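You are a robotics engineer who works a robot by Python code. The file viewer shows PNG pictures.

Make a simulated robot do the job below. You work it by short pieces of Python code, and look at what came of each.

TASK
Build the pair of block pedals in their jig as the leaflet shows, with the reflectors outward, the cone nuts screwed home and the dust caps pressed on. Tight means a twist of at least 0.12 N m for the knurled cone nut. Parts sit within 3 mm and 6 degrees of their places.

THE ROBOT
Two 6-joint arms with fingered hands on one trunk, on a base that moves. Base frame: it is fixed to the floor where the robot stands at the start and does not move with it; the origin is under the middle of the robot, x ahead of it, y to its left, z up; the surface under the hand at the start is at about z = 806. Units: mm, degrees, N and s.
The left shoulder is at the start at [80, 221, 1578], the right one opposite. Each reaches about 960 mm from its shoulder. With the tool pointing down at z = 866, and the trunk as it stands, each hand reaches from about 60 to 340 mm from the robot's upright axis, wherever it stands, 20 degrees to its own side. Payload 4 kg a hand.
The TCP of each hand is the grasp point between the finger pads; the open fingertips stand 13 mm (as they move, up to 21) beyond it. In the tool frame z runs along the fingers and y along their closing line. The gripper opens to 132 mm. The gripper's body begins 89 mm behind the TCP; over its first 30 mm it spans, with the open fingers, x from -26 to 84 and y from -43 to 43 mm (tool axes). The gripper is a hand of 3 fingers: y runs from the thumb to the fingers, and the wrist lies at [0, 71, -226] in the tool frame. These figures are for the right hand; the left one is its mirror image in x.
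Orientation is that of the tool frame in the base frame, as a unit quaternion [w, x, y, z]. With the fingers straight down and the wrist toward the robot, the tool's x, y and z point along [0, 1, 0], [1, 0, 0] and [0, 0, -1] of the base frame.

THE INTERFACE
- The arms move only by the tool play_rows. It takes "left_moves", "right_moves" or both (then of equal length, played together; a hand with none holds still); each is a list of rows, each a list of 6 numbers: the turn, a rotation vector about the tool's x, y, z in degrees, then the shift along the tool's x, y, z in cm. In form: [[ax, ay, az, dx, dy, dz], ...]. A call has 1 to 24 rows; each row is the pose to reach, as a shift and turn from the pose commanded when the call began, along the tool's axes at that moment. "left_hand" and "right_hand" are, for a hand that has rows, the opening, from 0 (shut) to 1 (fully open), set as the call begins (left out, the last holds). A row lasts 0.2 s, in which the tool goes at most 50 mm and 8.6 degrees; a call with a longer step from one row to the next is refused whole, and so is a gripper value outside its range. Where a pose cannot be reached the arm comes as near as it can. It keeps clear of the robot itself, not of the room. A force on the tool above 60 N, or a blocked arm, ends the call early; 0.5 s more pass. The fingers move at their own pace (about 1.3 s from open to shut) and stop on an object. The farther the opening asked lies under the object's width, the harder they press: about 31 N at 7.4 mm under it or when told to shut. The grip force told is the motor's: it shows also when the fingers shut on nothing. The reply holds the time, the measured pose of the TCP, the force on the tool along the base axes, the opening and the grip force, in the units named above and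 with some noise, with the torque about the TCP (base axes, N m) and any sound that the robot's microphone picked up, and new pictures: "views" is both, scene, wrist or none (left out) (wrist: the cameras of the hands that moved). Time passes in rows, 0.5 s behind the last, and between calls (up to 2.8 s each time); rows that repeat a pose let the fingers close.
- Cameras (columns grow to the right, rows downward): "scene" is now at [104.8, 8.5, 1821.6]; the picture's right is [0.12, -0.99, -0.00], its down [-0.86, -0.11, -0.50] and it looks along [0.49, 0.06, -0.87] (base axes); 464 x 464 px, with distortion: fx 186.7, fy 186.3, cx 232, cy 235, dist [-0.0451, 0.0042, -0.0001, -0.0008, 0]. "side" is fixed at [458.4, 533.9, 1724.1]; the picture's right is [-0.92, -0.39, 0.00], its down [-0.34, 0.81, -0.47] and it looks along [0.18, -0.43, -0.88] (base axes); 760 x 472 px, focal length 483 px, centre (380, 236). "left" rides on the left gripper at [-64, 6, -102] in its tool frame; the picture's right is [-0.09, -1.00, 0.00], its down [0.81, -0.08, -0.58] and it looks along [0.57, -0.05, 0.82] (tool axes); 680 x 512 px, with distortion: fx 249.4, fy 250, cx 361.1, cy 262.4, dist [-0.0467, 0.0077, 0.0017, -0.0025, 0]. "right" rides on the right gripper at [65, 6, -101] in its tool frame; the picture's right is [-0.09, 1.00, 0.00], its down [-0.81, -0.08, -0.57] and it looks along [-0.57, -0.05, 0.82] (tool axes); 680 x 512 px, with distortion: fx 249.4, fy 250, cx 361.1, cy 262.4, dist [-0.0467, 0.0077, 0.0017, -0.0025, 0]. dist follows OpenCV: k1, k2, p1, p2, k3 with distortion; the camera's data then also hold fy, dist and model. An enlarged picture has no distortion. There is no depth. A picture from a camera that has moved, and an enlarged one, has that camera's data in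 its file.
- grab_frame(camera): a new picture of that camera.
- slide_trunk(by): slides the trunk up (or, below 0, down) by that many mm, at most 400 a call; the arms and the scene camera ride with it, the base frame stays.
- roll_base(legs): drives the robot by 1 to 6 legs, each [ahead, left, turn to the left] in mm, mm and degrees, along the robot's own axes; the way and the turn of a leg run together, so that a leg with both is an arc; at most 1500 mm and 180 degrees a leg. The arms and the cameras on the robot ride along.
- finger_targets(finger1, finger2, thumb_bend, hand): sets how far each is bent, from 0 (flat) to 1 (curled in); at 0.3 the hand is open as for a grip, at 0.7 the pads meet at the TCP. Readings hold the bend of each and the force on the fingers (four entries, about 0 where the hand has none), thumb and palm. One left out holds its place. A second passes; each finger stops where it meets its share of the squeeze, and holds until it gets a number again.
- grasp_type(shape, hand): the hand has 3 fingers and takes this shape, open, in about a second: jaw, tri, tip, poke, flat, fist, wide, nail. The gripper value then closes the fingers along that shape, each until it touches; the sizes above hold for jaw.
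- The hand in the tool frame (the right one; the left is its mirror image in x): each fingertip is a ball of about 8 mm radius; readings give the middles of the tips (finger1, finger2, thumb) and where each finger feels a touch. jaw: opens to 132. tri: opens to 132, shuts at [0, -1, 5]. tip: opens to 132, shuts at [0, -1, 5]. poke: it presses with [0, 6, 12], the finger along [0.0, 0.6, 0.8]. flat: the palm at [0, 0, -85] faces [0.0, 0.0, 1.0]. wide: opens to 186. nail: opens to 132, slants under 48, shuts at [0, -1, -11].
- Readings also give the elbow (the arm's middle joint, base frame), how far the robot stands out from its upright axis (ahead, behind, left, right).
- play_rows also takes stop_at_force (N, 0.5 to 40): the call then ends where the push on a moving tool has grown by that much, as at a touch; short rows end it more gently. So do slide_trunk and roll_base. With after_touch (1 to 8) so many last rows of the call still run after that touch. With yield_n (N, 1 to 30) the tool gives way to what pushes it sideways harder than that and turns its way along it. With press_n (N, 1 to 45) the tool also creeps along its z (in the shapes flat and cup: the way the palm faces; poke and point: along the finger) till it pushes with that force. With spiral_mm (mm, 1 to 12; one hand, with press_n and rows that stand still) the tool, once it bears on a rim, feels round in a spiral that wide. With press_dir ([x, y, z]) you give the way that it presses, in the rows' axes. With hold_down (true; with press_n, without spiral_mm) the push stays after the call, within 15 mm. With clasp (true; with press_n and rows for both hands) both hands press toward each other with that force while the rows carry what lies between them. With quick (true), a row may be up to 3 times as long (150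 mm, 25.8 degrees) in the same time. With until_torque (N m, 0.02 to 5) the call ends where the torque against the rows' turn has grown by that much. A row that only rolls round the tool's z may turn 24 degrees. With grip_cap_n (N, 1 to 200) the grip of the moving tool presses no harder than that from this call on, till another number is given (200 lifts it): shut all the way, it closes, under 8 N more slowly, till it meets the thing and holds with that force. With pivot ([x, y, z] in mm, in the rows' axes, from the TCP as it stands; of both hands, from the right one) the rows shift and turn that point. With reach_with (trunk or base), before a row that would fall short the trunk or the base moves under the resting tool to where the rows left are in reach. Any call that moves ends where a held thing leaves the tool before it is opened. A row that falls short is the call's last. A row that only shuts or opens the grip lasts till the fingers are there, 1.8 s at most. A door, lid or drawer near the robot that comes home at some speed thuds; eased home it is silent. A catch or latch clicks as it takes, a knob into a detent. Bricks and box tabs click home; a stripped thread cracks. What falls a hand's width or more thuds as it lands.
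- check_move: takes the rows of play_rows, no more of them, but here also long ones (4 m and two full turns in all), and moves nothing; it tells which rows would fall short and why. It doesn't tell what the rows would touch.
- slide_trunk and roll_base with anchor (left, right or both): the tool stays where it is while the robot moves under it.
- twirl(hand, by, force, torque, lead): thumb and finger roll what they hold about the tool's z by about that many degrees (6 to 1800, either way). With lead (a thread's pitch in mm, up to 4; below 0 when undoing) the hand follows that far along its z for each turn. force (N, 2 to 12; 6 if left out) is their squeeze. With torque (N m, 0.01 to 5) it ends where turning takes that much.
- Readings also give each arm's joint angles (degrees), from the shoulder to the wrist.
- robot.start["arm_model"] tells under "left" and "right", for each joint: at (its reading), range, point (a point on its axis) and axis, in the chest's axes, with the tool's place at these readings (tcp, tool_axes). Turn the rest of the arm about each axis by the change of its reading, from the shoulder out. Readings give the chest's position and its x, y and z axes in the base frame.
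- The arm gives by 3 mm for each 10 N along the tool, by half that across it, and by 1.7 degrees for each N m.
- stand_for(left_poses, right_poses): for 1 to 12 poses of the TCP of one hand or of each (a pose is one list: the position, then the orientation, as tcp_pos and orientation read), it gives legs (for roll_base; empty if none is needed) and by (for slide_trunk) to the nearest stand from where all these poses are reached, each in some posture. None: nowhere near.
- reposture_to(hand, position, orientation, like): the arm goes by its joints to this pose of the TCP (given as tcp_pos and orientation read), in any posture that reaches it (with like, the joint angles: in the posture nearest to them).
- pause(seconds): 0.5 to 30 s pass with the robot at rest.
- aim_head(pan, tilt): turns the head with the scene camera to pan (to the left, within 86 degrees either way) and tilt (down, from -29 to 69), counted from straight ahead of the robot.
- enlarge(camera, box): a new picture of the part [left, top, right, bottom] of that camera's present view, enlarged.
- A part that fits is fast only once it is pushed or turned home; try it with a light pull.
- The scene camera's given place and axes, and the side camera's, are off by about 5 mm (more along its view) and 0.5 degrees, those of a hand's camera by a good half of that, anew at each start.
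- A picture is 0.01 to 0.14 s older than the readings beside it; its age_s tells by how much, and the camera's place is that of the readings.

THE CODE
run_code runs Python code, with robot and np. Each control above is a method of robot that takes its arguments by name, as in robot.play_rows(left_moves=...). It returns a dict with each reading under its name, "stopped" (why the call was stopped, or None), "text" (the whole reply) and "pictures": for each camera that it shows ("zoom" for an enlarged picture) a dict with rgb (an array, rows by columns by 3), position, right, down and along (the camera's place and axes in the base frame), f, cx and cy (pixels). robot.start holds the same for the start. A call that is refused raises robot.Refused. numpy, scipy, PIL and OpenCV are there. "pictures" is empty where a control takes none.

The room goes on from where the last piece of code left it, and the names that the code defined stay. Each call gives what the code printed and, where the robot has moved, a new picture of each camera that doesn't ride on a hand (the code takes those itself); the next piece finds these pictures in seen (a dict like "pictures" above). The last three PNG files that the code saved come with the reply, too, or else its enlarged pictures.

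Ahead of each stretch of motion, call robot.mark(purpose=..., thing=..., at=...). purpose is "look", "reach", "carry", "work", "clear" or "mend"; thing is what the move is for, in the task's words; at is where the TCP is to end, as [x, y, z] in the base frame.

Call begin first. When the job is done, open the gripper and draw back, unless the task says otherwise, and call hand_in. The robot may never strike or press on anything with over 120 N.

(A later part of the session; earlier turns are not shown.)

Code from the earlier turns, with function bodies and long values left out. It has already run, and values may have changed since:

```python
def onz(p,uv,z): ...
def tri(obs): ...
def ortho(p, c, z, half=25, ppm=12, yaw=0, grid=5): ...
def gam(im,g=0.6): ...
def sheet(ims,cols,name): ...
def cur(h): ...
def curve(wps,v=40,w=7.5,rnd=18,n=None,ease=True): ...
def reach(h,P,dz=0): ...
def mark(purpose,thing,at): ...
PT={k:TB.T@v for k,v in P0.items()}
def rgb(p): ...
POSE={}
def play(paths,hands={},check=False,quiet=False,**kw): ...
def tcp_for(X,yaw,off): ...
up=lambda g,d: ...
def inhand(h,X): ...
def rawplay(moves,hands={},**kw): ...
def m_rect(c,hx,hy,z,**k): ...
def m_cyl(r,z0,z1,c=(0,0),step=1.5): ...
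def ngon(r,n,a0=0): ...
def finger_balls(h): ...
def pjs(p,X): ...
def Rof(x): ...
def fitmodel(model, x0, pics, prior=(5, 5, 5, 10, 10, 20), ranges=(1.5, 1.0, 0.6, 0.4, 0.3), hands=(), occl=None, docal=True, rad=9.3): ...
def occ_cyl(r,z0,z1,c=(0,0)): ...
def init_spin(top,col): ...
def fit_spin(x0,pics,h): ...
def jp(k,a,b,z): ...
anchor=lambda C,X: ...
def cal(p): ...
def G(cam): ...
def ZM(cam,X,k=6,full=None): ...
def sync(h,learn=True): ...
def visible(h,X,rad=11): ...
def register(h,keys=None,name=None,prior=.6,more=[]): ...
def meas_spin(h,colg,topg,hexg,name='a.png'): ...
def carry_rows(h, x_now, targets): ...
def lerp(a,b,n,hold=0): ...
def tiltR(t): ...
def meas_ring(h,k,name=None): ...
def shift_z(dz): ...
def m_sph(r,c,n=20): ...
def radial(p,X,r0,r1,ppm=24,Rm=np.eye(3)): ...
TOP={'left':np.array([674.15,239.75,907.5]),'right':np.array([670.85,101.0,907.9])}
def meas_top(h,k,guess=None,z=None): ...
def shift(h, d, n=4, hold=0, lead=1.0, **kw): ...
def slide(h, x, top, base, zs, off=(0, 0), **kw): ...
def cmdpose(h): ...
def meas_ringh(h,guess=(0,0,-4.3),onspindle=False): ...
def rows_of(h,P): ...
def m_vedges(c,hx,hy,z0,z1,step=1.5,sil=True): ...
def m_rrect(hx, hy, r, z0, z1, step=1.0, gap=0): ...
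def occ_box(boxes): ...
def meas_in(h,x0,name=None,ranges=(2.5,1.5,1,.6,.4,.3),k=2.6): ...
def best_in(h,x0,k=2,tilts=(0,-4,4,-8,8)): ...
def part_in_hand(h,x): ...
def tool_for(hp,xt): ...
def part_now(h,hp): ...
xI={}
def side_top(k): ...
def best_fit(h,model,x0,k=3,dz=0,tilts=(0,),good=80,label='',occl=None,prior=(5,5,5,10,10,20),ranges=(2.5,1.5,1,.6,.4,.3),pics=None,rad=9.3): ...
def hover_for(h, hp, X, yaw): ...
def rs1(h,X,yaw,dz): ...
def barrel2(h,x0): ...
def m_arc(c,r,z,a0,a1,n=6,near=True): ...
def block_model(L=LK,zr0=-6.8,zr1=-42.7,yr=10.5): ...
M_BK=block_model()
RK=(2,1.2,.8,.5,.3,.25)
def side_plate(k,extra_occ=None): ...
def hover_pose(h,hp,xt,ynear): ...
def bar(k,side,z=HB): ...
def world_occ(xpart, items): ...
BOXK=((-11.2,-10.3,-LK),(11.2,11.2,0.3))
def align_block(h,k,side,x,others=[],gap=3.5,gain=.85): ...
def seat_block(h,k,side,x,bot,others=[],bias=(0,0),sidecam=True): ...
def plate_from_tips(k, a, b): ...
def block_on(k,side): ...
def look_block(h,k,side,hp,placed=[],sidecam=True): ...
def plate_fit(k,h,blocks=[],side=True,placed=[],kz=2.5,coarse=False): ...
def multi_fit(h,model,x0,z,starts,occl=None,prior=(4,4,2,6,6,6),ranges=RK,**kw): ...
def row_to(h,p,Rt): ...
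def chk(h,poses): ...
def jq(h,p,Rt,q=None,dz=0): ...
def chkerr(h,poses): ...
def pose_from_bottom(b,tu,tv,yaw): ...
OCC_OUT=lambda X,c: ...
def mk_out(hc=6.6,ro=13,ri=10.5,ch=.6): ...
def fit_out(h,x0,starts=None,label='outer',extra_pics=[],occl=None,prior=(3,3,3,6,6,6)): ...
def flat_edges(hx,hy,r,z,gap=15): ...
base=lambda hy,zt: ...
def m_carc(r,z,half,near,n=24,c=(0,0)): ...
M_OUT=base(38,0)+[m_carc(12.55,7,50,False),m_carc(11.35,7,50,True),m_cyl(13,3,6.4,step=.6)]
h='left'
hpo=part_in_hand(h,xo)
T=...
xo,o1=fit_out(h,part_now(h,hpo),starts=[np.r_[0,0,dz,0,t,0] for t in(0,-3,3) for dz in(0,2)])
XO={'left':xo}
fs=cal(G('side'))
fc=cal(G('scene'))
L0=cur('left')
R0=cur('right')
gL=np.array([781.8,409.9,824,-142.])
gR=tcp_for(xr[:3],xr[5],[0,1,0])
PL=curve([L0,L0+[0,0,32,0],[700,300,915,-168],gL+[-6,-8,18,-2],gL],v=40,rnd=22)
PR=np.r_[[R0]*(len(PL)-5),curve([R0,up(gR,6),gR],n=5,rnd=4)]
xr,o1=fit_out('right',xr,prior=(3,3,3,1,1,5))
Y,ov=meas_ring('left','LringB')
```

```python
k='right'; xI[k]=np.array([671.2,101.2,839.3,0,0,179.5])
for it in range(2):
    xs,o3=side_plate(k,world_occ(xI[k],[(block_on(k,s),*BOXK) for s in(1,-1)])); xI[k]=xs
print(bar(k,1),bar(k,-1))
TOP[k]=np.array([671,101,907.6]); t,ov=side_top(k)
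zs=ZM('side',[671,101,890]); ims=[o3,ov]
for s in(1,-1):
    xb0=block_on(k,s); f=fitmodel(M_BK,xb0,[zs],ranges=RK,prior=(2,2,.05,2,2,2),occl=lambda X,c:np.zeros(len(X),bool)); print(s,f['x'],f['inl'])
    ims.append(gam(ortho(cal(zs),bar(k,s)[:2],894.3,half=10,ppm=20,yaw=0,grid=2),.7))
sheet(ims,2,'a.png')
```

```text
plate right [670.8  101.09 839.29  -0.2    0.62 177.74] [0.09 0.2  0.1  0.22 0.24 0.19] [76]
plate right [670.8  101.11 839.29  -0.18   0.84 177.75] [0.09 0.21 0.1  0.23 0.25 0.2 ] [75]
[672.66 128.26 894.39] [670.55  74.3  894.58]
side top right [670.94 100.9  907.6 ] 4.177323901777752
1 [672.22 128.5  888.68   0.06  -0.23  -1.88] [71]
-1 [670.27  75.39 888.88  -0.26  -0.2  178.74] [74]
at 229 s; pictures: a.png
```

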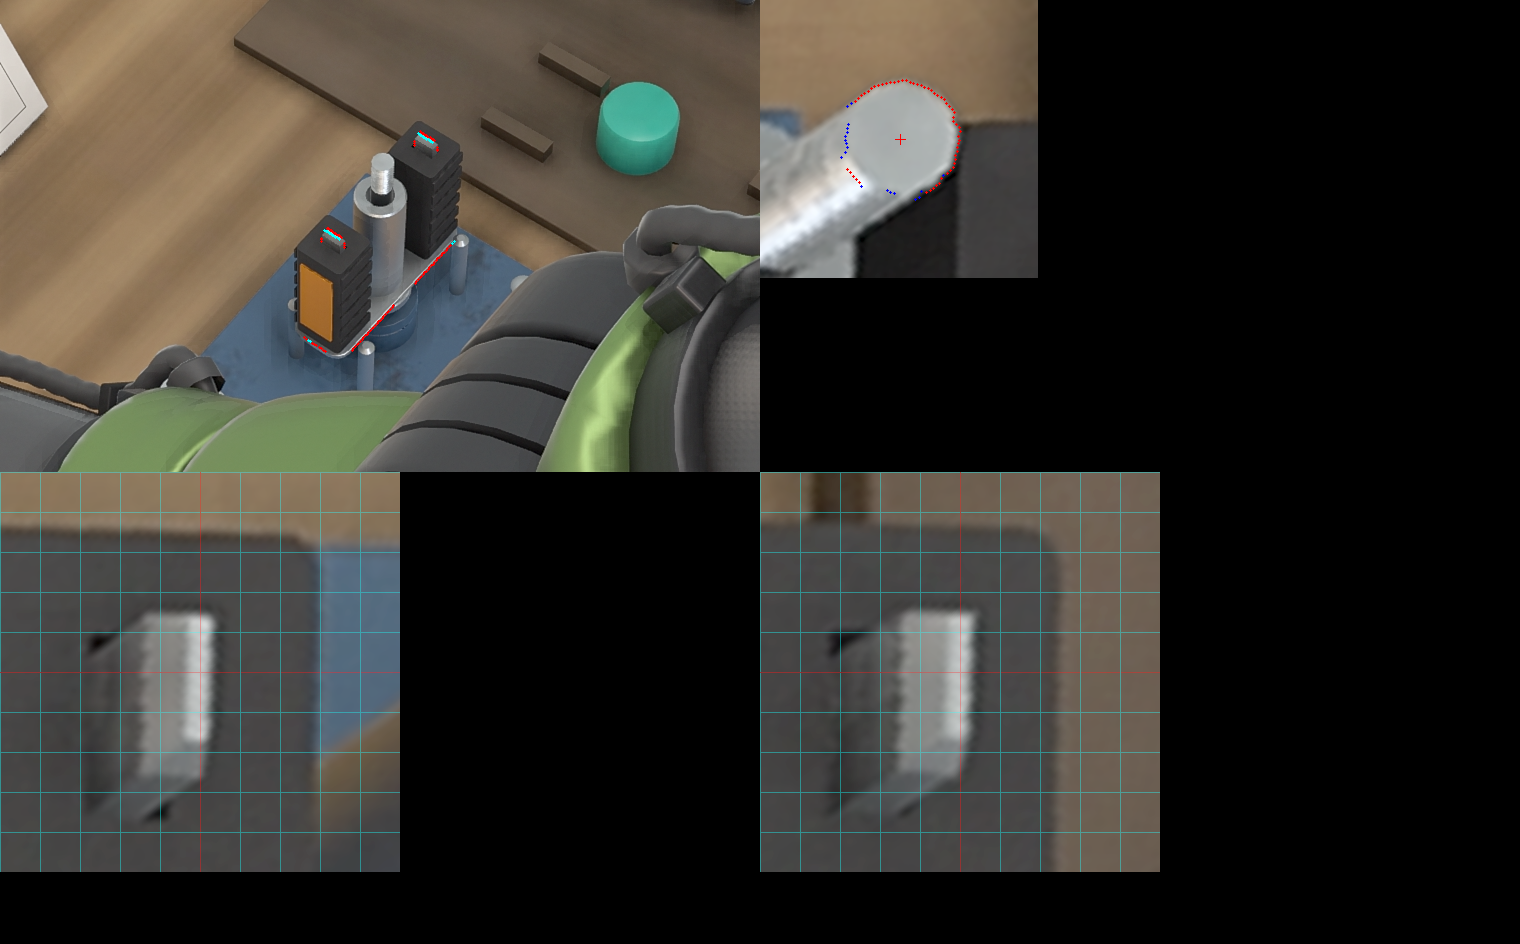

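```python
h='right'; TOP[k]=np.array([671.0,100.85,907.6]); BT=np.array([671.4,101.3]); BY=177.8
rows=[np.r_[0,0,0,-.06*min(1,i+1),-.02,z/10] for i,z in enumerate((1.5,3,4,4,4,4))]
r=rawplay({h:rows},press_n=2.5)
r=rawplay({h:[np.zeros(6)]*3},hands={h:0},press_n=2.5,grip_cap_n=9)
Rm=POSE[h][1]
xr,o1=fit_out(h,xr,starts=[np.r_[0,0,dz,t*Rm[0,0],t*Rm[1,0],0] for dz in(0,1.5) for t in(0,-5,5)]); hpo=part_in_hand(h,xr)
sheet([o1],1,'a.png')
```

```text
right [ 627.6  -139.23  804.08] yaw 29.99 tilt [-0.08 -0.2 ] F [-0.9  0.4  4.5] T [-0.07  0.1  -0.05] gap 34.9 grip 0.1 ff [0.0, 0.0, 0.0, 0.0, 4.9, 0.1] 
   tips [[12.1, 25.5, -11.1], [-11.6, 26.0, -10.9], [-0.1, -26.1, -11.7]] q [5.0, 13.0, 49.0, -22.0, -96.0, -31.0] chest z 1582.9 stopped: None
  >> left_mean force: [-0.04, -0.01, -0.2]
  >> right_mean force: [-1.01, 0.45, 4.57]
  >> right_touch: [-, -, [-0.5, -26.0, -0.8]]
right [ 627.33 -139.19  804.04] yaw 30.08 tilt [0.2  0.09] F [1.6 0.9 2.3] T [ 0.   -0.02 -0.02] gap 20.3 grip 9.7 ff [4.5, 4.5, 0.0, 0.0, 8.6, 0.0] 
   tips [[12.7, 18.5, -10.0], [-11.4, 17.8, -10.1], [-0.4, -17.4, -12.8]] q [5.0, 12.0, 50.0, -22.0, -96.0, -31.0] chest z 1583.1 stopped: None
  >> left_mean force: [-0.22, 0.29, -0.09]
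  >> right_mean force: [0.43, -0.09, 1.94]
  >> right_touch: [[7.3, 12.8, -4.0], [-12.6, 12.5, -6.6], [-1.3, -10.8, -12.9]]
outer [ 628.72 -138.53  808.96   -3.1     5.84   30.74] [0.05 0.1  0.18 0.37 0.58 0.08] [85] in hand [-0.12  1.56 -4.92] yaw rel 0.66 axis in hand [-0.27  6.81]
at 233 s; pictures: scene, side, a.png
```

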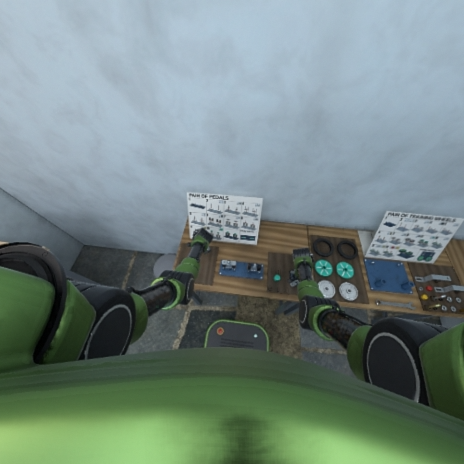

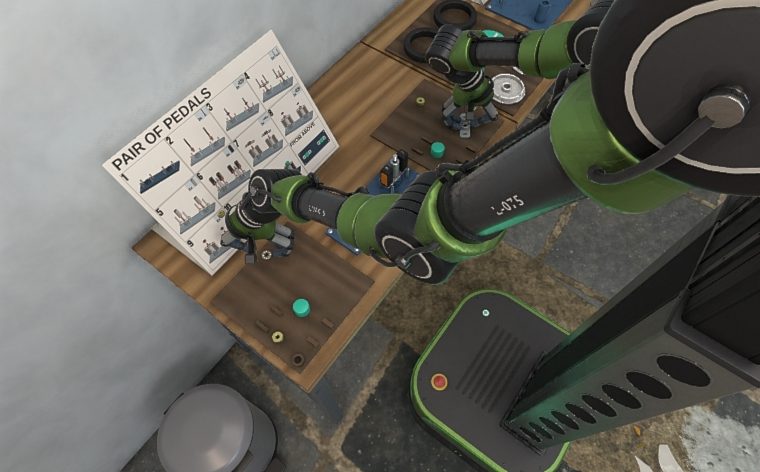

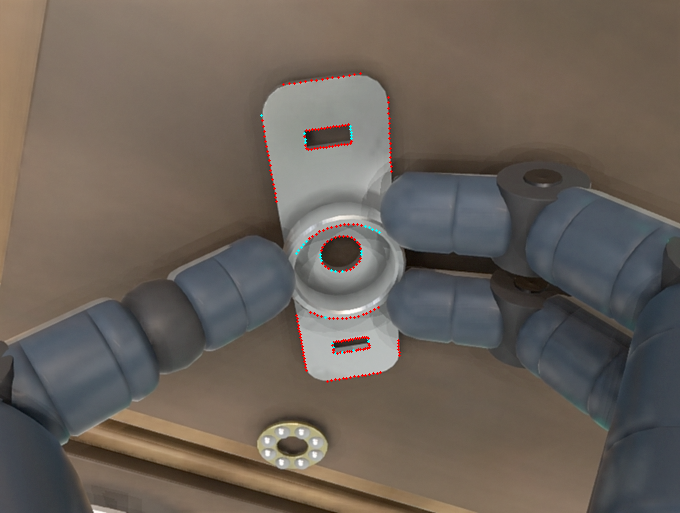

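```python
g,tl=hover_pose(h,hpo,[671.0,100.85,919.5,0,0,BY],180); print(g,tl)
R0=cur(h)
P=curve([R0,R0+[0,0,24,1],[640,-85,880,66],[665,25,g[2]+3,150],g+[0,-8,2,-5],g],v=42,w=8.2,rnd=22)
print(len(P),reach(h,P))
mark('carry','outer plate onto right pedal',[671,101,887])
TILT={h:tl}; r=play({h:P}); TILT={}
register(h)
xr,o1=fit_out(h,part_now(h,hpo),starts=[np.r_[0,0,dz,0,t,0] for t in(0,-3,3) for dz in(0,-1.5)]); print('hole - top',xr[:3]-TOP[k])
sheet([o1,rgb(ZM('side',[671,101,895]))],2,'a.png')
```

```text
[671.95 100.7  914.43 177.14] (np.float64(-6.792010214406408), np.float64(0.6100366881863147))
20 15/4 13/4 13/4 14/4 14/4 17/4 19/4 22/4 26/4 29/4 33/4 37/4 41/4 45/4 49/4 52/5 47/5 41/5 35/5 33/5
right [670.64 102.48 914.37] yaw 176.96 tilt [-6.51  0.6 ] F [-0.4  0.5 -0.5] T [ 0.   -0.01  0.  ] gap 18.4 grip 8.5 ff [2.0, 4.6, 0.0, 0.0, 5.8, 0.0] 
   tips [[11.6, 16.9, -11.3], [-11.4, 17.8, -10.1], [-0.1, -17.5, -11.4]] q [-27.0, 0.0, 86.0, -19.0, -58.0, -144.0] chest z 1583.1 stopped: None
   miss [-1.32  1.78 -0.06 -0.17]
  >> right_touch: [[7.1, 10.6, -4.4], [-7.6, 13.9, -6.6], [-2.1, -10.7, -10.8]]
register right 6 pts shift [ 0.01 -0.19  0.09] res 2.2 tool [670.65 102.3  914.46]
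outer [669.71 103.68 917.46   8.    -4.6  178.55] [0.03 0.11 0.19 0.23 0.58 0.1 ] [77] in hand [-1.35  1.35 -2.86] yaw rel 1.59 axis in hand [ 7.95 10.57]
hole - top [-1.29  2.83  9.86]
at 237 s; pictures: scene, side, a.png
```

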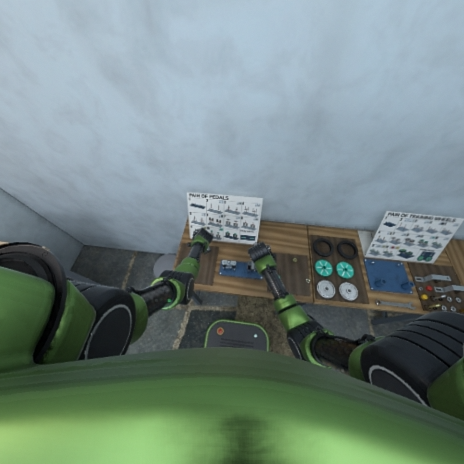

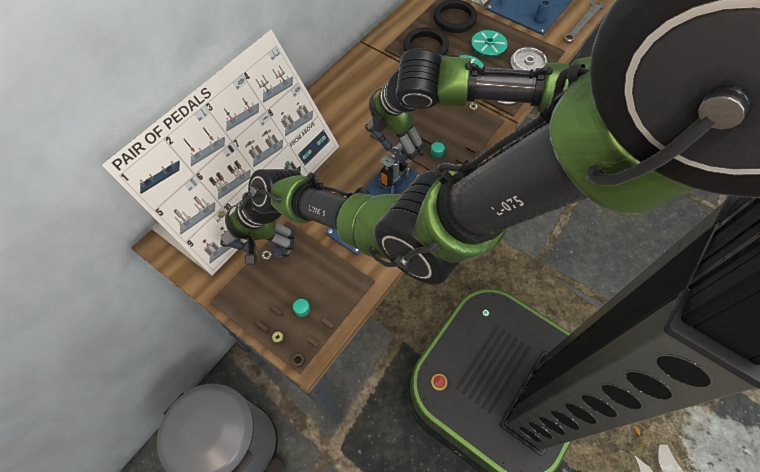

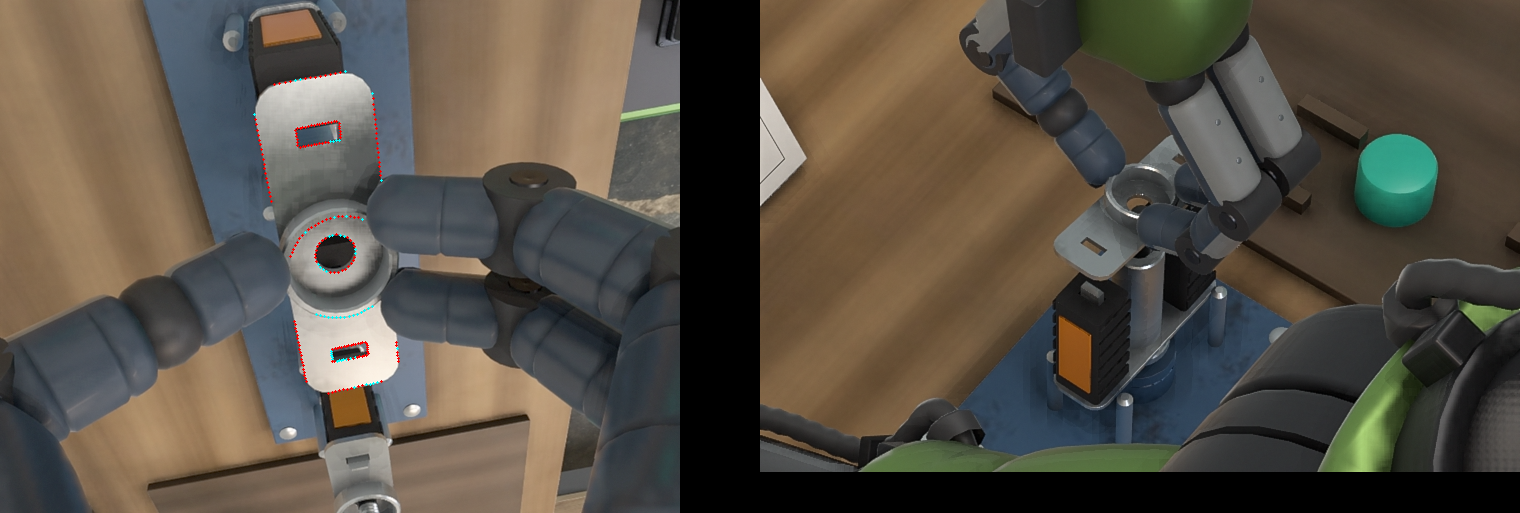

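```python
zs=ZM('side',xr[:3]); zh=ZM(h,xr[:3]+[0,0,2],k=2.3); z6=ZM(h,xr[:3]+[0,0,2],k=6)
res=multi_fit(h,M_OUT,xr,[zh,z6],[np.r_[0,0,dz,tu,tv,0] for dz in(-1,0,1) for tu in(-2,0,2) for tv in(-2,0,2)],prior=(3,3,3,6,6,6),ranges=(1.2,.8,.5,.3,.25),rad=8.8)
for f in res[:4]: print(f['x'],f['inl'])
res2=multi_fit(h,M_OUT,res[0]['x'],[zh,zs],[np.zeros(6)],prior=(3,3,3,6,6,6),ranges=(1.2,.8,.5,.3,.25),rad=8.8); print(res2[0]['x'],res2[0]['inl'])
sheet(res[0]['ov']+res2[0]['ov'][1:],2,'a.png')
```

```text
[669.66 103.73 917.44   7.94  -4.52 178.63] [80, 79]
[669.66 103.73 917.44   7.94  -4.54 178.63] [80, 82]
[669.66 103.73 917.44   7.94  -4.52 178.64] [80, 80]
[669.66 103.73 917.45   7.93  -4.5  178.64] [80, 79]
[669.7  103.83 917.18   8.27  -4.63 178.54] [78, 71]
at 237 s; pictures: a.png
```

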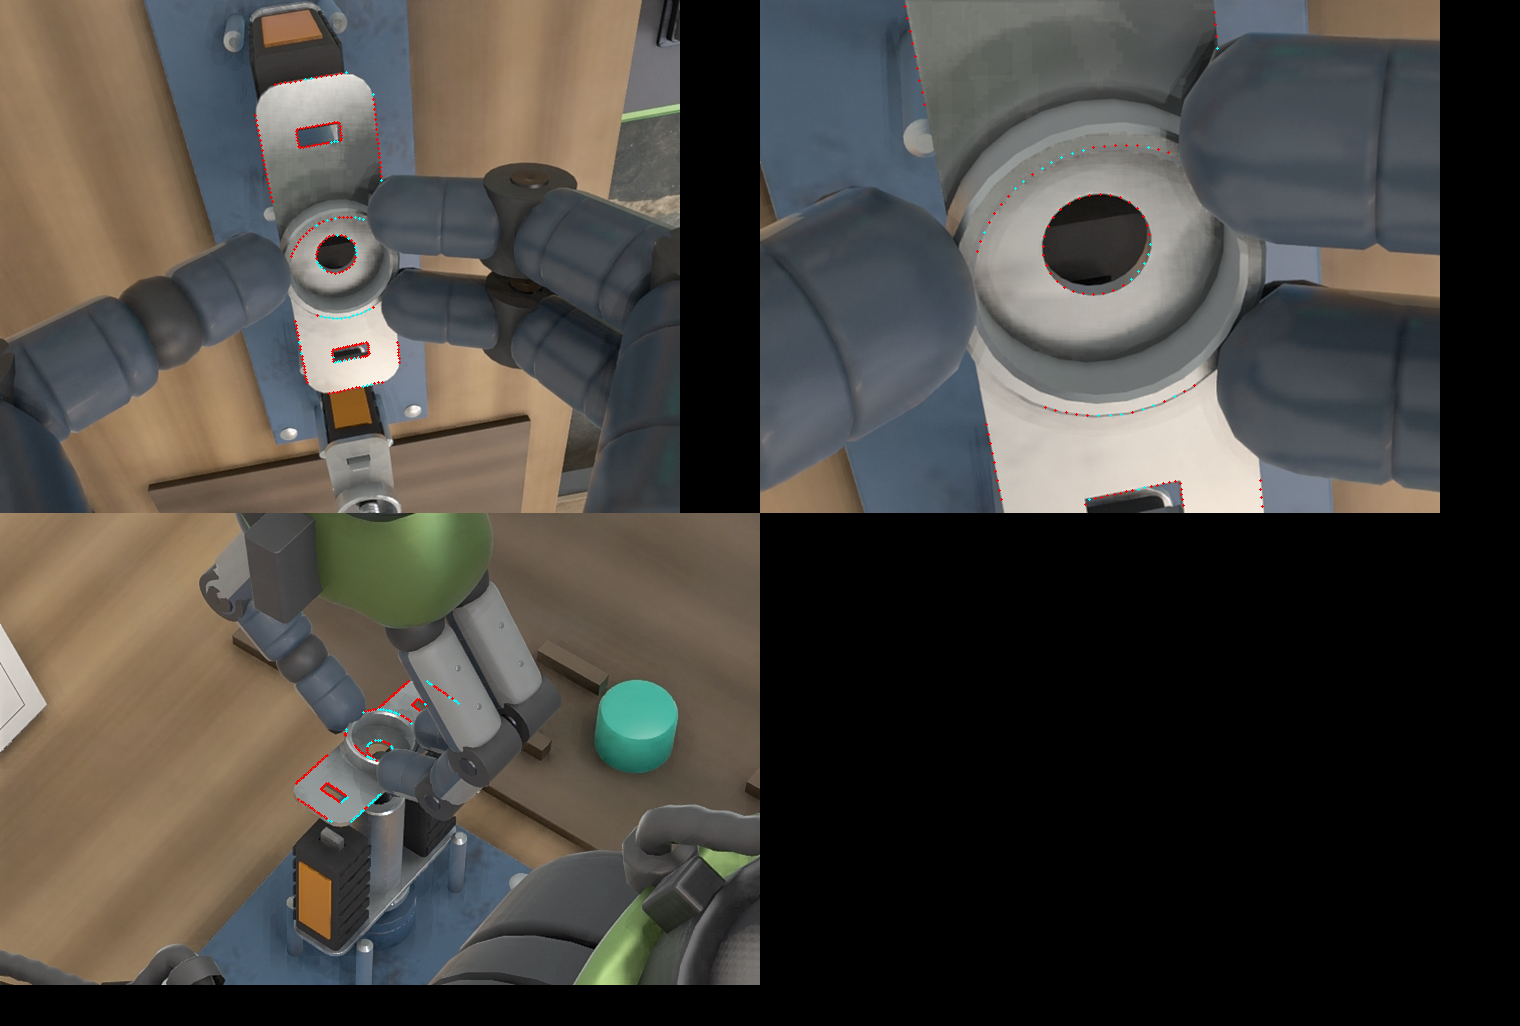

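```python
xr=res[0]['x']; hpo=part_in_hand(h,xr)
xt=np.array([671.0,101.0,913.2,3,-1.5,178.0])
r=rawplay({h:carry_rows(h,xr,lerp(xr,xt,3,hold=1))}); register(h)
xr,o1=fit_out(h,part_now(h,hpo),starts=[np.r_[0,dv,dz,tu,t,0] for t in(0,3) for dz in(0,-1.5) for tu,dv in((0,0),(-7,-1),(5,1))]); print('hole - top',xr[:3]-TOP[k])
sheet([o1,rgb(ZM('side',[671,101,895]))],2,'a.png')
```

```text
right [672.64  99.16 910.57] yaw 176.09 tilt [-9.63 -4.29] F [-0.  -0.8  0. ] T [-0.01 -0.01 -0.02] gap 18.5 grip 7.9 ff [2.1, 5.0, 0.0, 0.0, 6.3, 0.1] 
   tips [[11.6, 16.9, -11.3], [-11.4, 17.8, -10.1], [0.5, -17.1, -12.4]] q [-28.0, 4.0, 81.0, -22.0, -62.0, -144.0] chest z 1583.1 stopped: None
  >> right_touch: [[6.8, 10.9, -5.9], [-7.4, 13.1, -6.0], [-0.7, -11.3, -11.6]]
register right 5 pts shift [ 0.36  0.32 -0.29] res 2.1 tool [673.    99.49 910.28]
outer [672.3  101.2  913.05   3.71  -0.46 178.19] [0.04 0.09 0.18 0.21 0.65 0.09] [78] in hand [-1.42  1.27 -2.73] yaw rel 2.1 axis in hand [8.65 9.47]
hole - top [1.3  0.35 5.45]
at 238 s; pictures: scene, side, a.png
```

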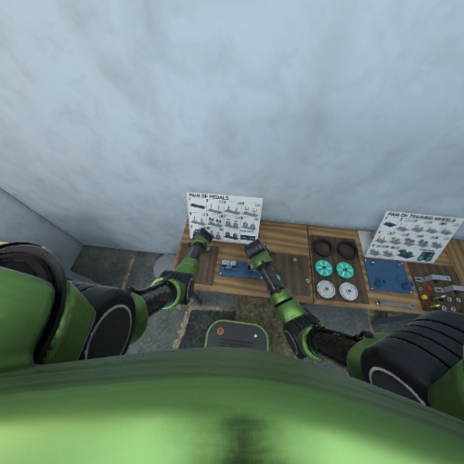

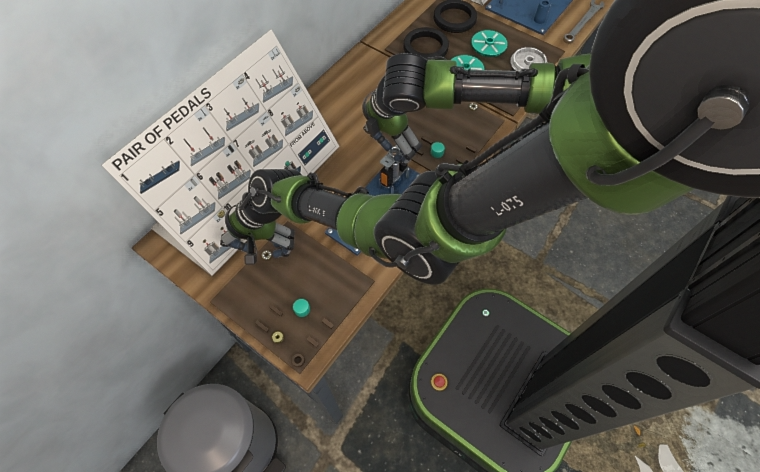

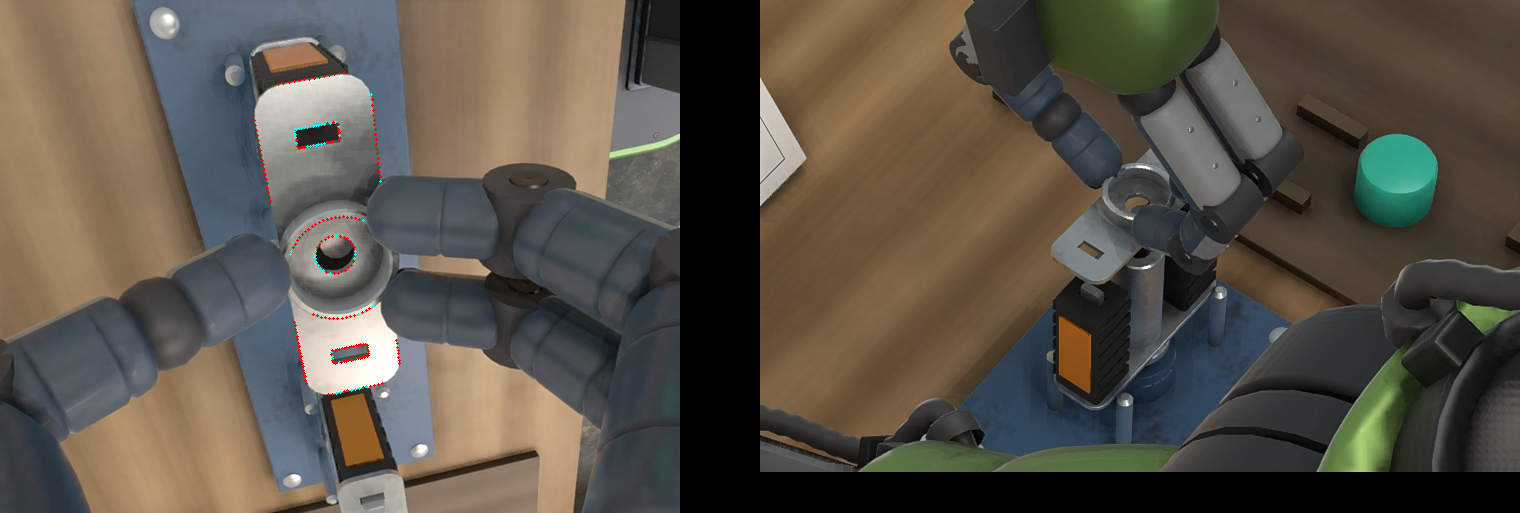

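```python
hpo=part_in_hand(h,xr); tu,tv,yw=xr[3:]
T=[np.array(t) for t in [(671.4,101.0,912.7,tu,tv,yw),(671.1,100.9,912,tu,tv,yw),(671.1,100.9,910.8,tu,tv,yw),(671.1,100.9,909.2,tu,tv,yw),(671.1,100.9,907,tu*.9,tv,yw),(671.2,101.05,904,tu*.55,tv*.6,178),(671.35,101.25,900.5,tu*.2,tv*.2,177.8),(671.4,101.3,897.5,0,0,177.8),(671.4,101.3,895.5,0,0,177.8),(671.4,101.3,893.5,0,0,177.8),(671.4,101.3,891.7,0,0,177.8),(671.4,101.3,890.2,0,0,177.8),(671.4,101.3,888.8,0,0,177.8)]]
r=rawplay({h:carry_rows(h,xr,T)},stop_at_force=2.5); register(h)
xr,o1=fit_out(h,part_now(h,hpo),starts=[np.r_[0,0,dz,tu_,t,0] for t in(0,3) for dz in(0,2) for tu_ in(0,-5)])
sheet([o1,rgb(ZM('side',[671,101,885]))],2,'a.png')
```

```text
right [672.12  98.83 887.74] yaw 175.52 tilt [-10.34  -7.56] F [-0.5 -0.  -0.3] T [-0.02  0.01 -0.04] gap 18.5 grip 8.8 ff [2.6, 5.5, 0.1, 0.1, 7.0, 0.0] 
   tips [[11.6, 16.9, -11.3], [-11.4, 17.8, -10.1], [0.5, -17.1, -12.4]] q [-30.0, 6.0, 74.0, -26.0, -61.0, -140.0] chest z 1583.1 stopped: stopped in row 13 (right hand): the force on the tool changed by as much as was asked; the commanded pose now lies on the row's line, as far along as the tool got
  >> right_touch: [[7.0, 10.7, -5.3], [-7.4, 12.7, -5.9], [-1.9, -10.6, -11.5]]
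  >> stopped in row 13 (right hand): the force on the tool changed by as much as was asked; the commanded pose now lies on the row's line, as far along as the tool got
register right 4 pts shift [-0.23  0.14  0.1 ] res 1.2 tool [671.89  98.97 887.84]
outer [671.42 101.09 890.49   0.53   0.31 178.2 ] [0.04 0.07 0.19 0.23 0.62 0.08] [76] in hand [-1.67  1.1  -2.78] yaw rel 2.68 axis in hand [8.84 9.37]
at 242 s; pictures: scene, side, a.png
```

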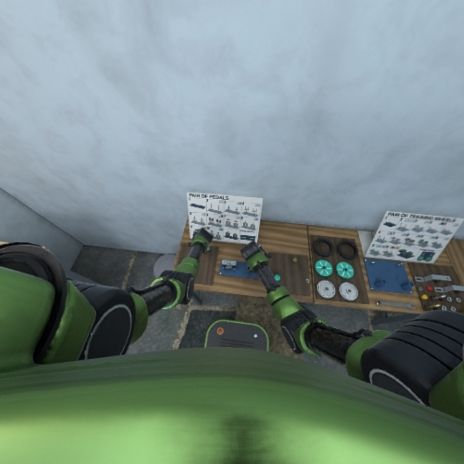

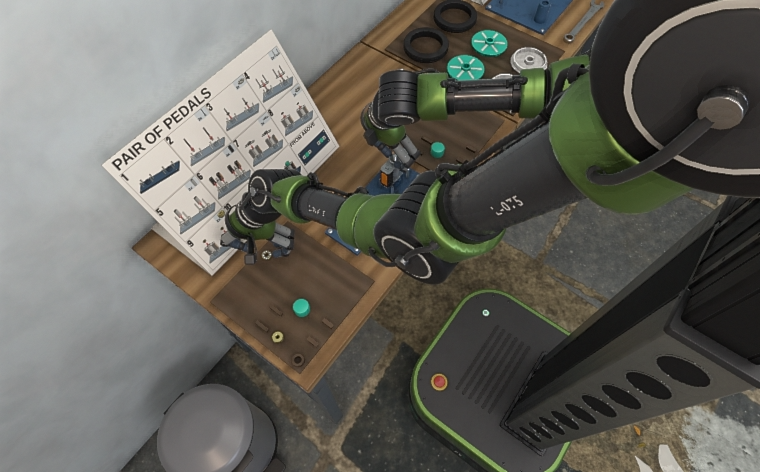

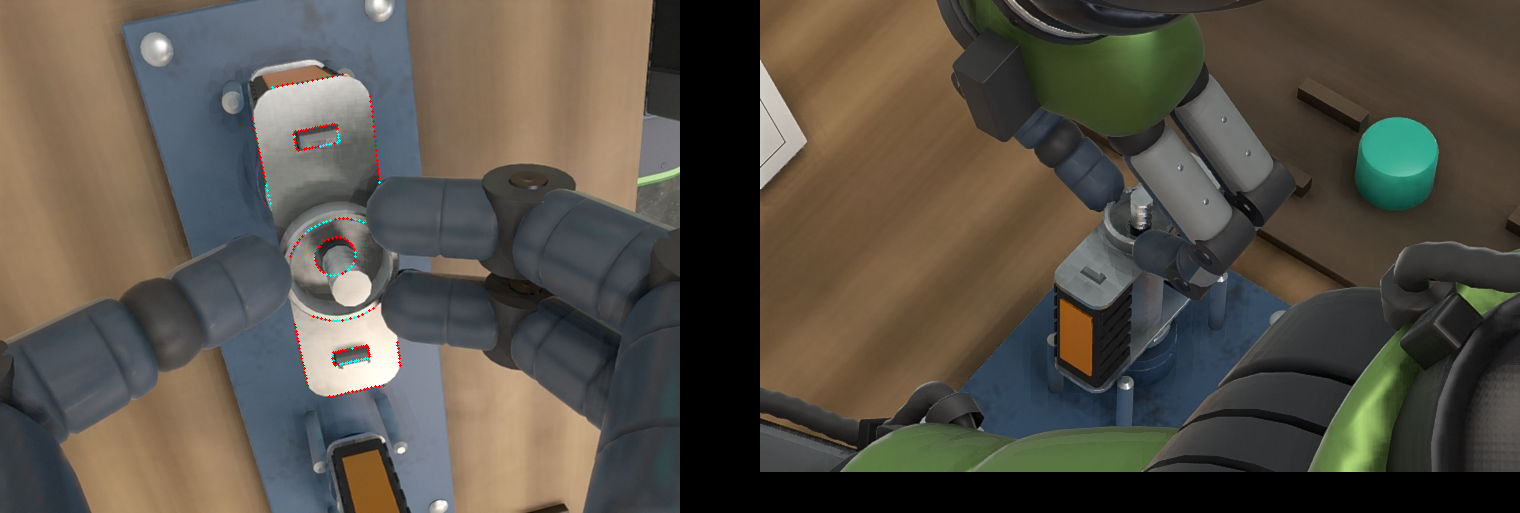

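```python
XO['right']=xr
mark('clear','outer plate on right pedal',cur('right'))
r=rawplay({'right':[np.zeros(6)]},hands={'right':40/132})
sync('left',learn=False); Y,ov=meas_ring('left','LringB'); YL=Y
L0=cur('left'); R0=cur('right'); gR=np.array([644.5,-204.9,824,90.])
gL=tcp_for(Y,L0[3],[0,0.5,0]); gL[2]=808.5
PR=curve([R0,R0+[0,0,32,0],[665,30,918,165],gR+[2,10,22,6],gR],v=42,w=8,rnd=22)
PL=np.r_[[L0]*(len(PR)-5),curve([L0,up(gL,6),gL],n=5,rnd=4)]
print(len(PR),reach('right',PR))
mark('reach','ball rings',gL)
r=play({'left':PL,'right':PR},hands={'left':31/132})
YR,ovr=meas_ring('right','RringA'); YL,ovl=meas_ring('left','LringB')
sheet([rgb(ZM('left',YL,k=3)),rgb(ZM('right',PT['RringA'],k=2.5)),ovl,ovr],2,'a.png')
```

```text
right [671.9   98.76 887.88] yaw 175.53 tilt [-10.32  -7.56] F [ 0.3 -0.8 -0.4] T [-0.01 -0.02  0.02] gap 40.2 grip 0.1 ff [0.1, 0.0, 0.0, 0.1, 0.0, 0.1] 
   tips [[12.5, 26.8, -10.9], [-11.6, 28.0, -11.2], [-0.4, -29.3, -11.6]] q [-30.0, 6.0, 74.0, -26.0, -61.0, -140.0] chest z 1583.4 stopped: None
  >> left_mean force: [-0.08, 0.02, 0.13]
  >> right_mean force: [-0.02, 0.02, 0.17]
LringB [-0.1  1.2  0. ] in hand [-1.26  0.78 14.76]
14 35/5 35/5 38/5 43/5 49/5 54/5 55/4 53/4 52/4 51/4 49/4 48/4 48/4 48/4
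left [781.87 412.06 808.3 ] yaw -142.27 tilt [-0.11 -0.23] F [ 0.3  0.6 -0.2] T [ 0.01 -0.03 -0.01] gap 31.7 grip 0.1 ff [0.1, 0.1, 0.0, 0.0, 0.1, 0.0] 
   tips [[-12.7, 24.7, -11.4], [12.0, 23.3, -11.5], [-0.1, -25.0, -12.2]] q [-0.0, 19.0, 40.0, -44.0, -35.0, -110.0] chest z 1583.5 stopped: None
   miss [-0.2   0.69 -0.2  -0.03]
right [ 643.91 -205.51  823.85] yaw 89.95 tilt [ 0.01 -0.04] F [-0.7  0.2 -0.2] T [-0.    0.05 -0.03] gap 40.9 grip 0.1 ff [0.0, 0.0, 0.1, 0.0, 0.0, 0.0] 
   tips [[12.3, 27.8, -11.1], [-11.6, 28.0, -11.2], [-0.4, -29.3, -11.6]] q [10.0, 3.0, 66.0, -43.0, -67.0, -83.0] chest z 1583.5 stopped: None
   miss [-0.59 -0.61 -0.15 -0.05]
RringA [0.94 0.27 0.  ] in hand [-1.52  0.89 15.27]
LringB [0.29 2.08 0.  ] in hand [ 0.21 -0.08 -0.3 ]
at 246 s; pictures: scene, side, a.png
```

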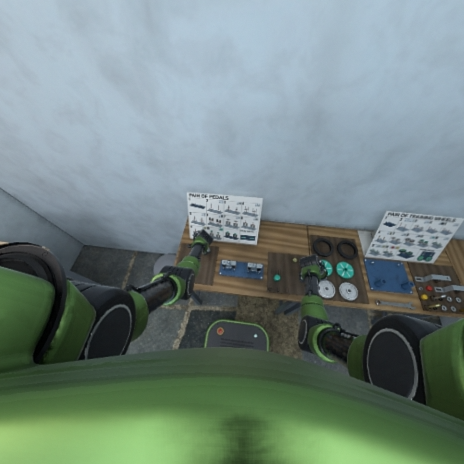

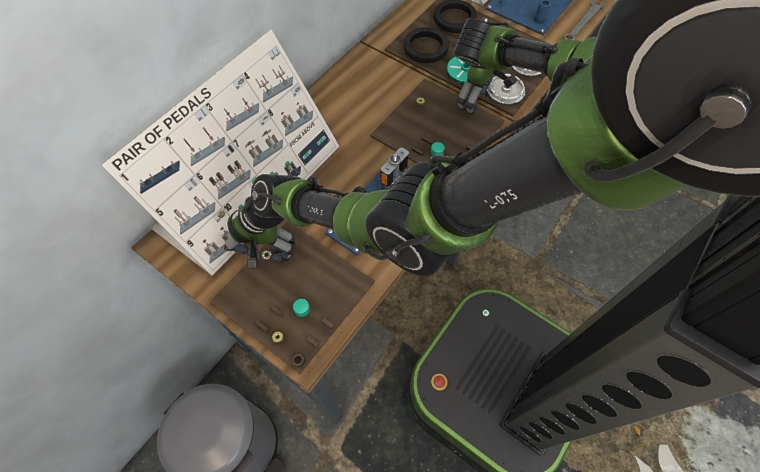

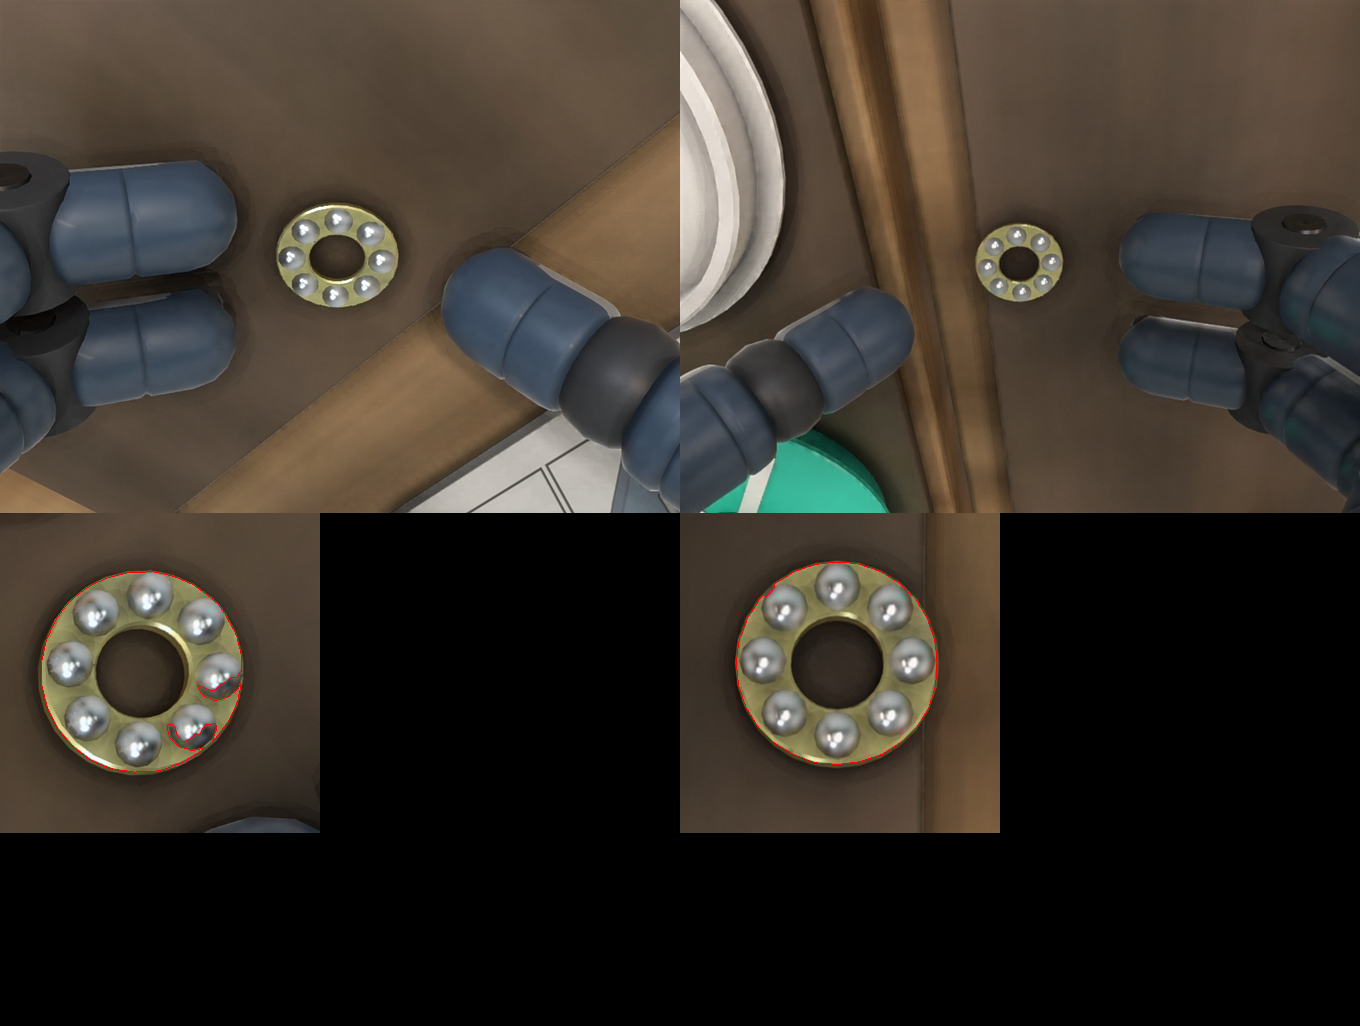

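```python
zl=ZM('left',YL,k=3); E=onz(cal(zl),[[180,510],[680,118],[430,314]],806.6); print(E,[inhand('left',e).round(1) for e in E])
zr=ZM('right',PT['RringA'],k=2.5); E=onz(cal(zr),[[268,0],[333,510]],806.6); print(E,[inhand('right',e).round(1) for e in E])
sheet([gam(ortho(cal(zl),YL[:2],806.6,half=35,ppm=9,yaw=0),.7),gam(ortho(cal(zr),YR[:2],806.6,half=35,ppm=9,yaw=0),.7)],2,'a.png')
```

```text
[[802.51 337.43 806.6 ]
 [803.22 463.88 806.6 ]
 [802.93 413.11 806.6 ]] [array([71.7, 29.3,  2. ]), array([-27.9, -48.6,   1.5]), array([ 12.1, -17.3,   1.7])]
[[ 590.65 -213.08  806.6 ]
 [ 735.12 -214.09  806.6 ]] [array([53.3, -7.6, 17.2]), array([-91.2,  -8.5,  17.3])]
at 246 s; pictures: a.png
```

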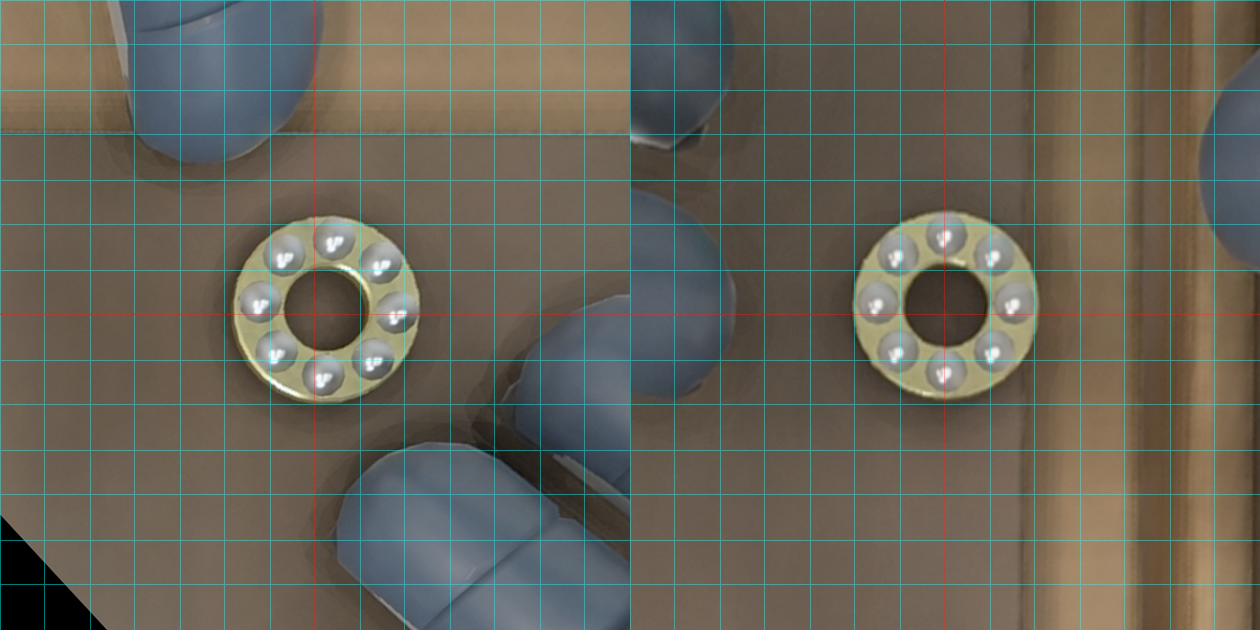

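```python
h='left'; k='left'
rows=[np.r_[0,0,0,0,0,z/10] for z in(1.5,2.8,3.5,3.5,3.5,3.5)]
r=rawplay({h:rows},press_n=2.5)
r=rawplay({h:[np.zeros(6)]*3},hands={h:0},press_n=2.5,grip_cap_n=5)
xg,o=meas_ringh(h); sheet([o],1,'a.png')
```

```text
left [782.46 410.24 803.53] yaw -142.36 tilt [ 0.09 -0.11] F [-0.5 -0.5  3. ] T [ 0.08 -0.04 -0.03] gap 31.8 grip 0.1 ff [0.0, 0.1, 0.0, 0.0, 3.4, 0.1] 
   tips [[-12.7, 24.7, -11.4], [12.0, 23.3, -11.5], [0.6, -24.8, -12.5]] q [-0.0, 21.0, 37.0, -47.0, -33.0, -107.0] chest z 1583.5 stopped: None
  >> left_mean force: [0.15, -0.32, 3.36]
  >> left_touch: [-, -, [-0.8, -22.8, -1.9]]
  >> right_mean force: [-0.01, 0.34, 0.53]
left [782.43 411.56 804.56] yaw -142.30 tilt [0.05 0.03] F [-0.3 -1.   4.9] T [-0.01 -0.02  0.02] gap 11.0 grip 4.7 ff [2.6, 1.6, 0.0, 0.0, 5.6, 0.0] 
   tips [[-12.0, 11.8, -11.1], [12.0, 12.3, -10.9], [-0.1, -12.5, -14.0]] q [-0.0, 20.0, 37.0, -46.0, -33.0, -107.0] chest z 1582.7 stopped: None
  >> left_mean force: [-0.19, -0.15, 2.55]
  >> left_touch: [[-6.4, 6.6, -3.1], [7.2, 7.1, -4.1], [-0.5, -9.6, -6.4]]
  >> right_mean force: [0.01, -0.2, 0.21]
ring [782.27 412.73 809.52  -1.26   0.63   0.  ] [0.18 0.21 0.41 0.59 0.47 0.01] [86] in hand [-1.03 -0.59 -4.96] axis in hand [-0.6  -1.33]
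at 250 s; pictures: scene, side, a.png
```

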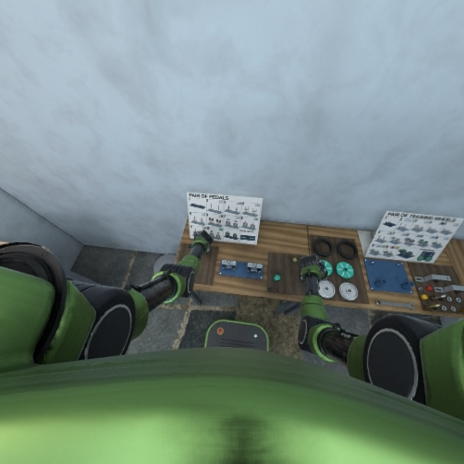

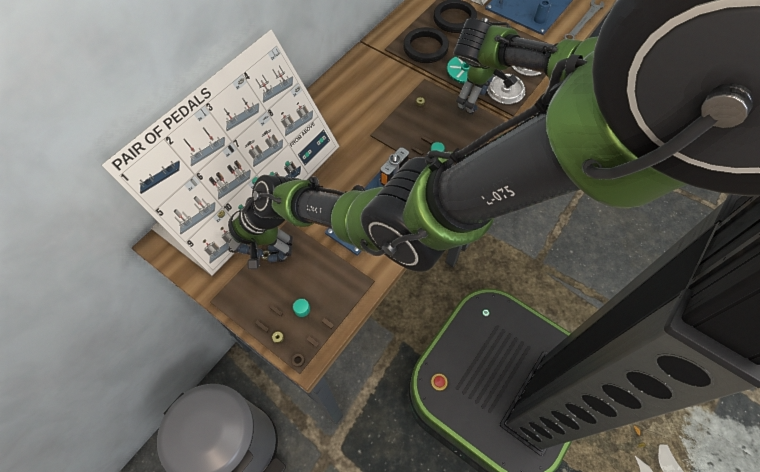

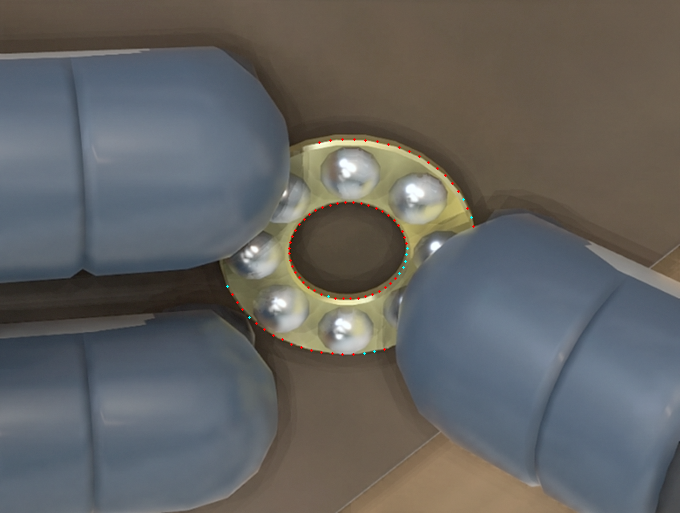

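```python
L0=cur('left'); R0=cur('right')
gL=tcp_for([672.6,241,930],-160,[-.9,.3,-4.4])
PL=np.r_[[up(L0,z) for z in(4,11,20)],curve([up(L0,20),up(L0,50),[720,315,925,-152],gL+[3,5,1,1],gL],v=40,rnd=25)]
gR=tcp_for(YR,90,[0,0.3,0]); gR[2]=808.5
PR=np.r_[[R0]*(len(PL)-5),curve([R0,up(gR,6),gR],n=5,rnd=4)]
print(PL.round(0),reach('left',PL))
mark('carry','ball ring into left cup',[672.6,241,896])
r=play({'left':PL,'right':PR},hands={'right':31/132})
register(h); xg,o1=meas_ringh(h); TOP[k]=np.array([672.6,241,907.6])
t,o2=meas_top(h,k)
sheet([o1,o2,rgb(ZM('side',[672,241,895]))],2,'a.png')
```

```text
[[ 782.  412.  809. -142.]
 [ 782.  412.  816. -142.]
 [ 782.  412.  825. -142.]
 [ 782.  411.  845. -142.]
 [ 768.  389.  871. -145.]
 [ 751.  362.  890. -147.]
 [ 733.  336.  910. -150.]
 [ 715.  307.  924. -153.]
 [ 695.  275.  926. -156.]
 [ 680.  251.  926. -158.]
 [ 673.  240.  926. -160.]] 34/2 38/2 42/2 50/2 47/5 45/5 44/5 43/5 45/5 46/5 47/5
left [674.56 240.13 925.62] yaw -159.90 tilt [-0.02  0.04] F [ 0.  -0.1  0.7] T [-0.05  0.04  0.  ] gap 9.6 grip 5.1 ff [2.2, 1.2, 0.0, 0.0, 3.4, 0.0] 
   tips [[-11.9, 11.7, -10.8], [12.0, 12.3, -10.9], [0.5, -13.0, -12.7]] q [-26.0, -3.0, 91.0, -32.0, -61.0, -124.0] chest z 1582.6 stopped: None
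   miss [ 1.37 -0.13  0.02  0.1 ]
right [ 646.74 -205.34  809.36] yaw 90.02 tilt [-0.13  0.01] F [-0.1 -0.8  0.3] T [ 0.   -0.02  0.04] gap 31.1 grip 0.1 ff [0.0, 0.0, 0.1, 0.0, 0.1, 0.0] 
   tips [[11.7, 23.9, -10.3], [-12.2, 24.3, -9.6], [0.2, -25.5, -12.0]] q [10.0, 5.0, 60.0, -44.0, -65.0, -81.0] chest z 1582.6 stopped: None
   miss [ 1.31 -0.4   0.86  0.02]
  >> left_touch: [[-7.0, 7.7, -2.5], [6.9, 5.9, -3.8], [-0.8, -11.3, -2.7]]
register left 2 pts shift [-0.43  0.1   0.  ] res 0.9 tool [674.13 240.23 925.63]
ring [674.63 241.67 930.31  -0.82   3.58  -0.  ] [0.1  0.21 0.34 0.48 0.53 0.01] [79] in hand [-1.19 -0.96 -4.68] axis in hand [ 0.41 -3.64]
top [672.12 241.07 907.6   -0.     0.     0.03] [83] r 4.055481272667601 from seat [ 0.13  0.38 80.34]
at 252 s; pictures: scene, side, a.png
```

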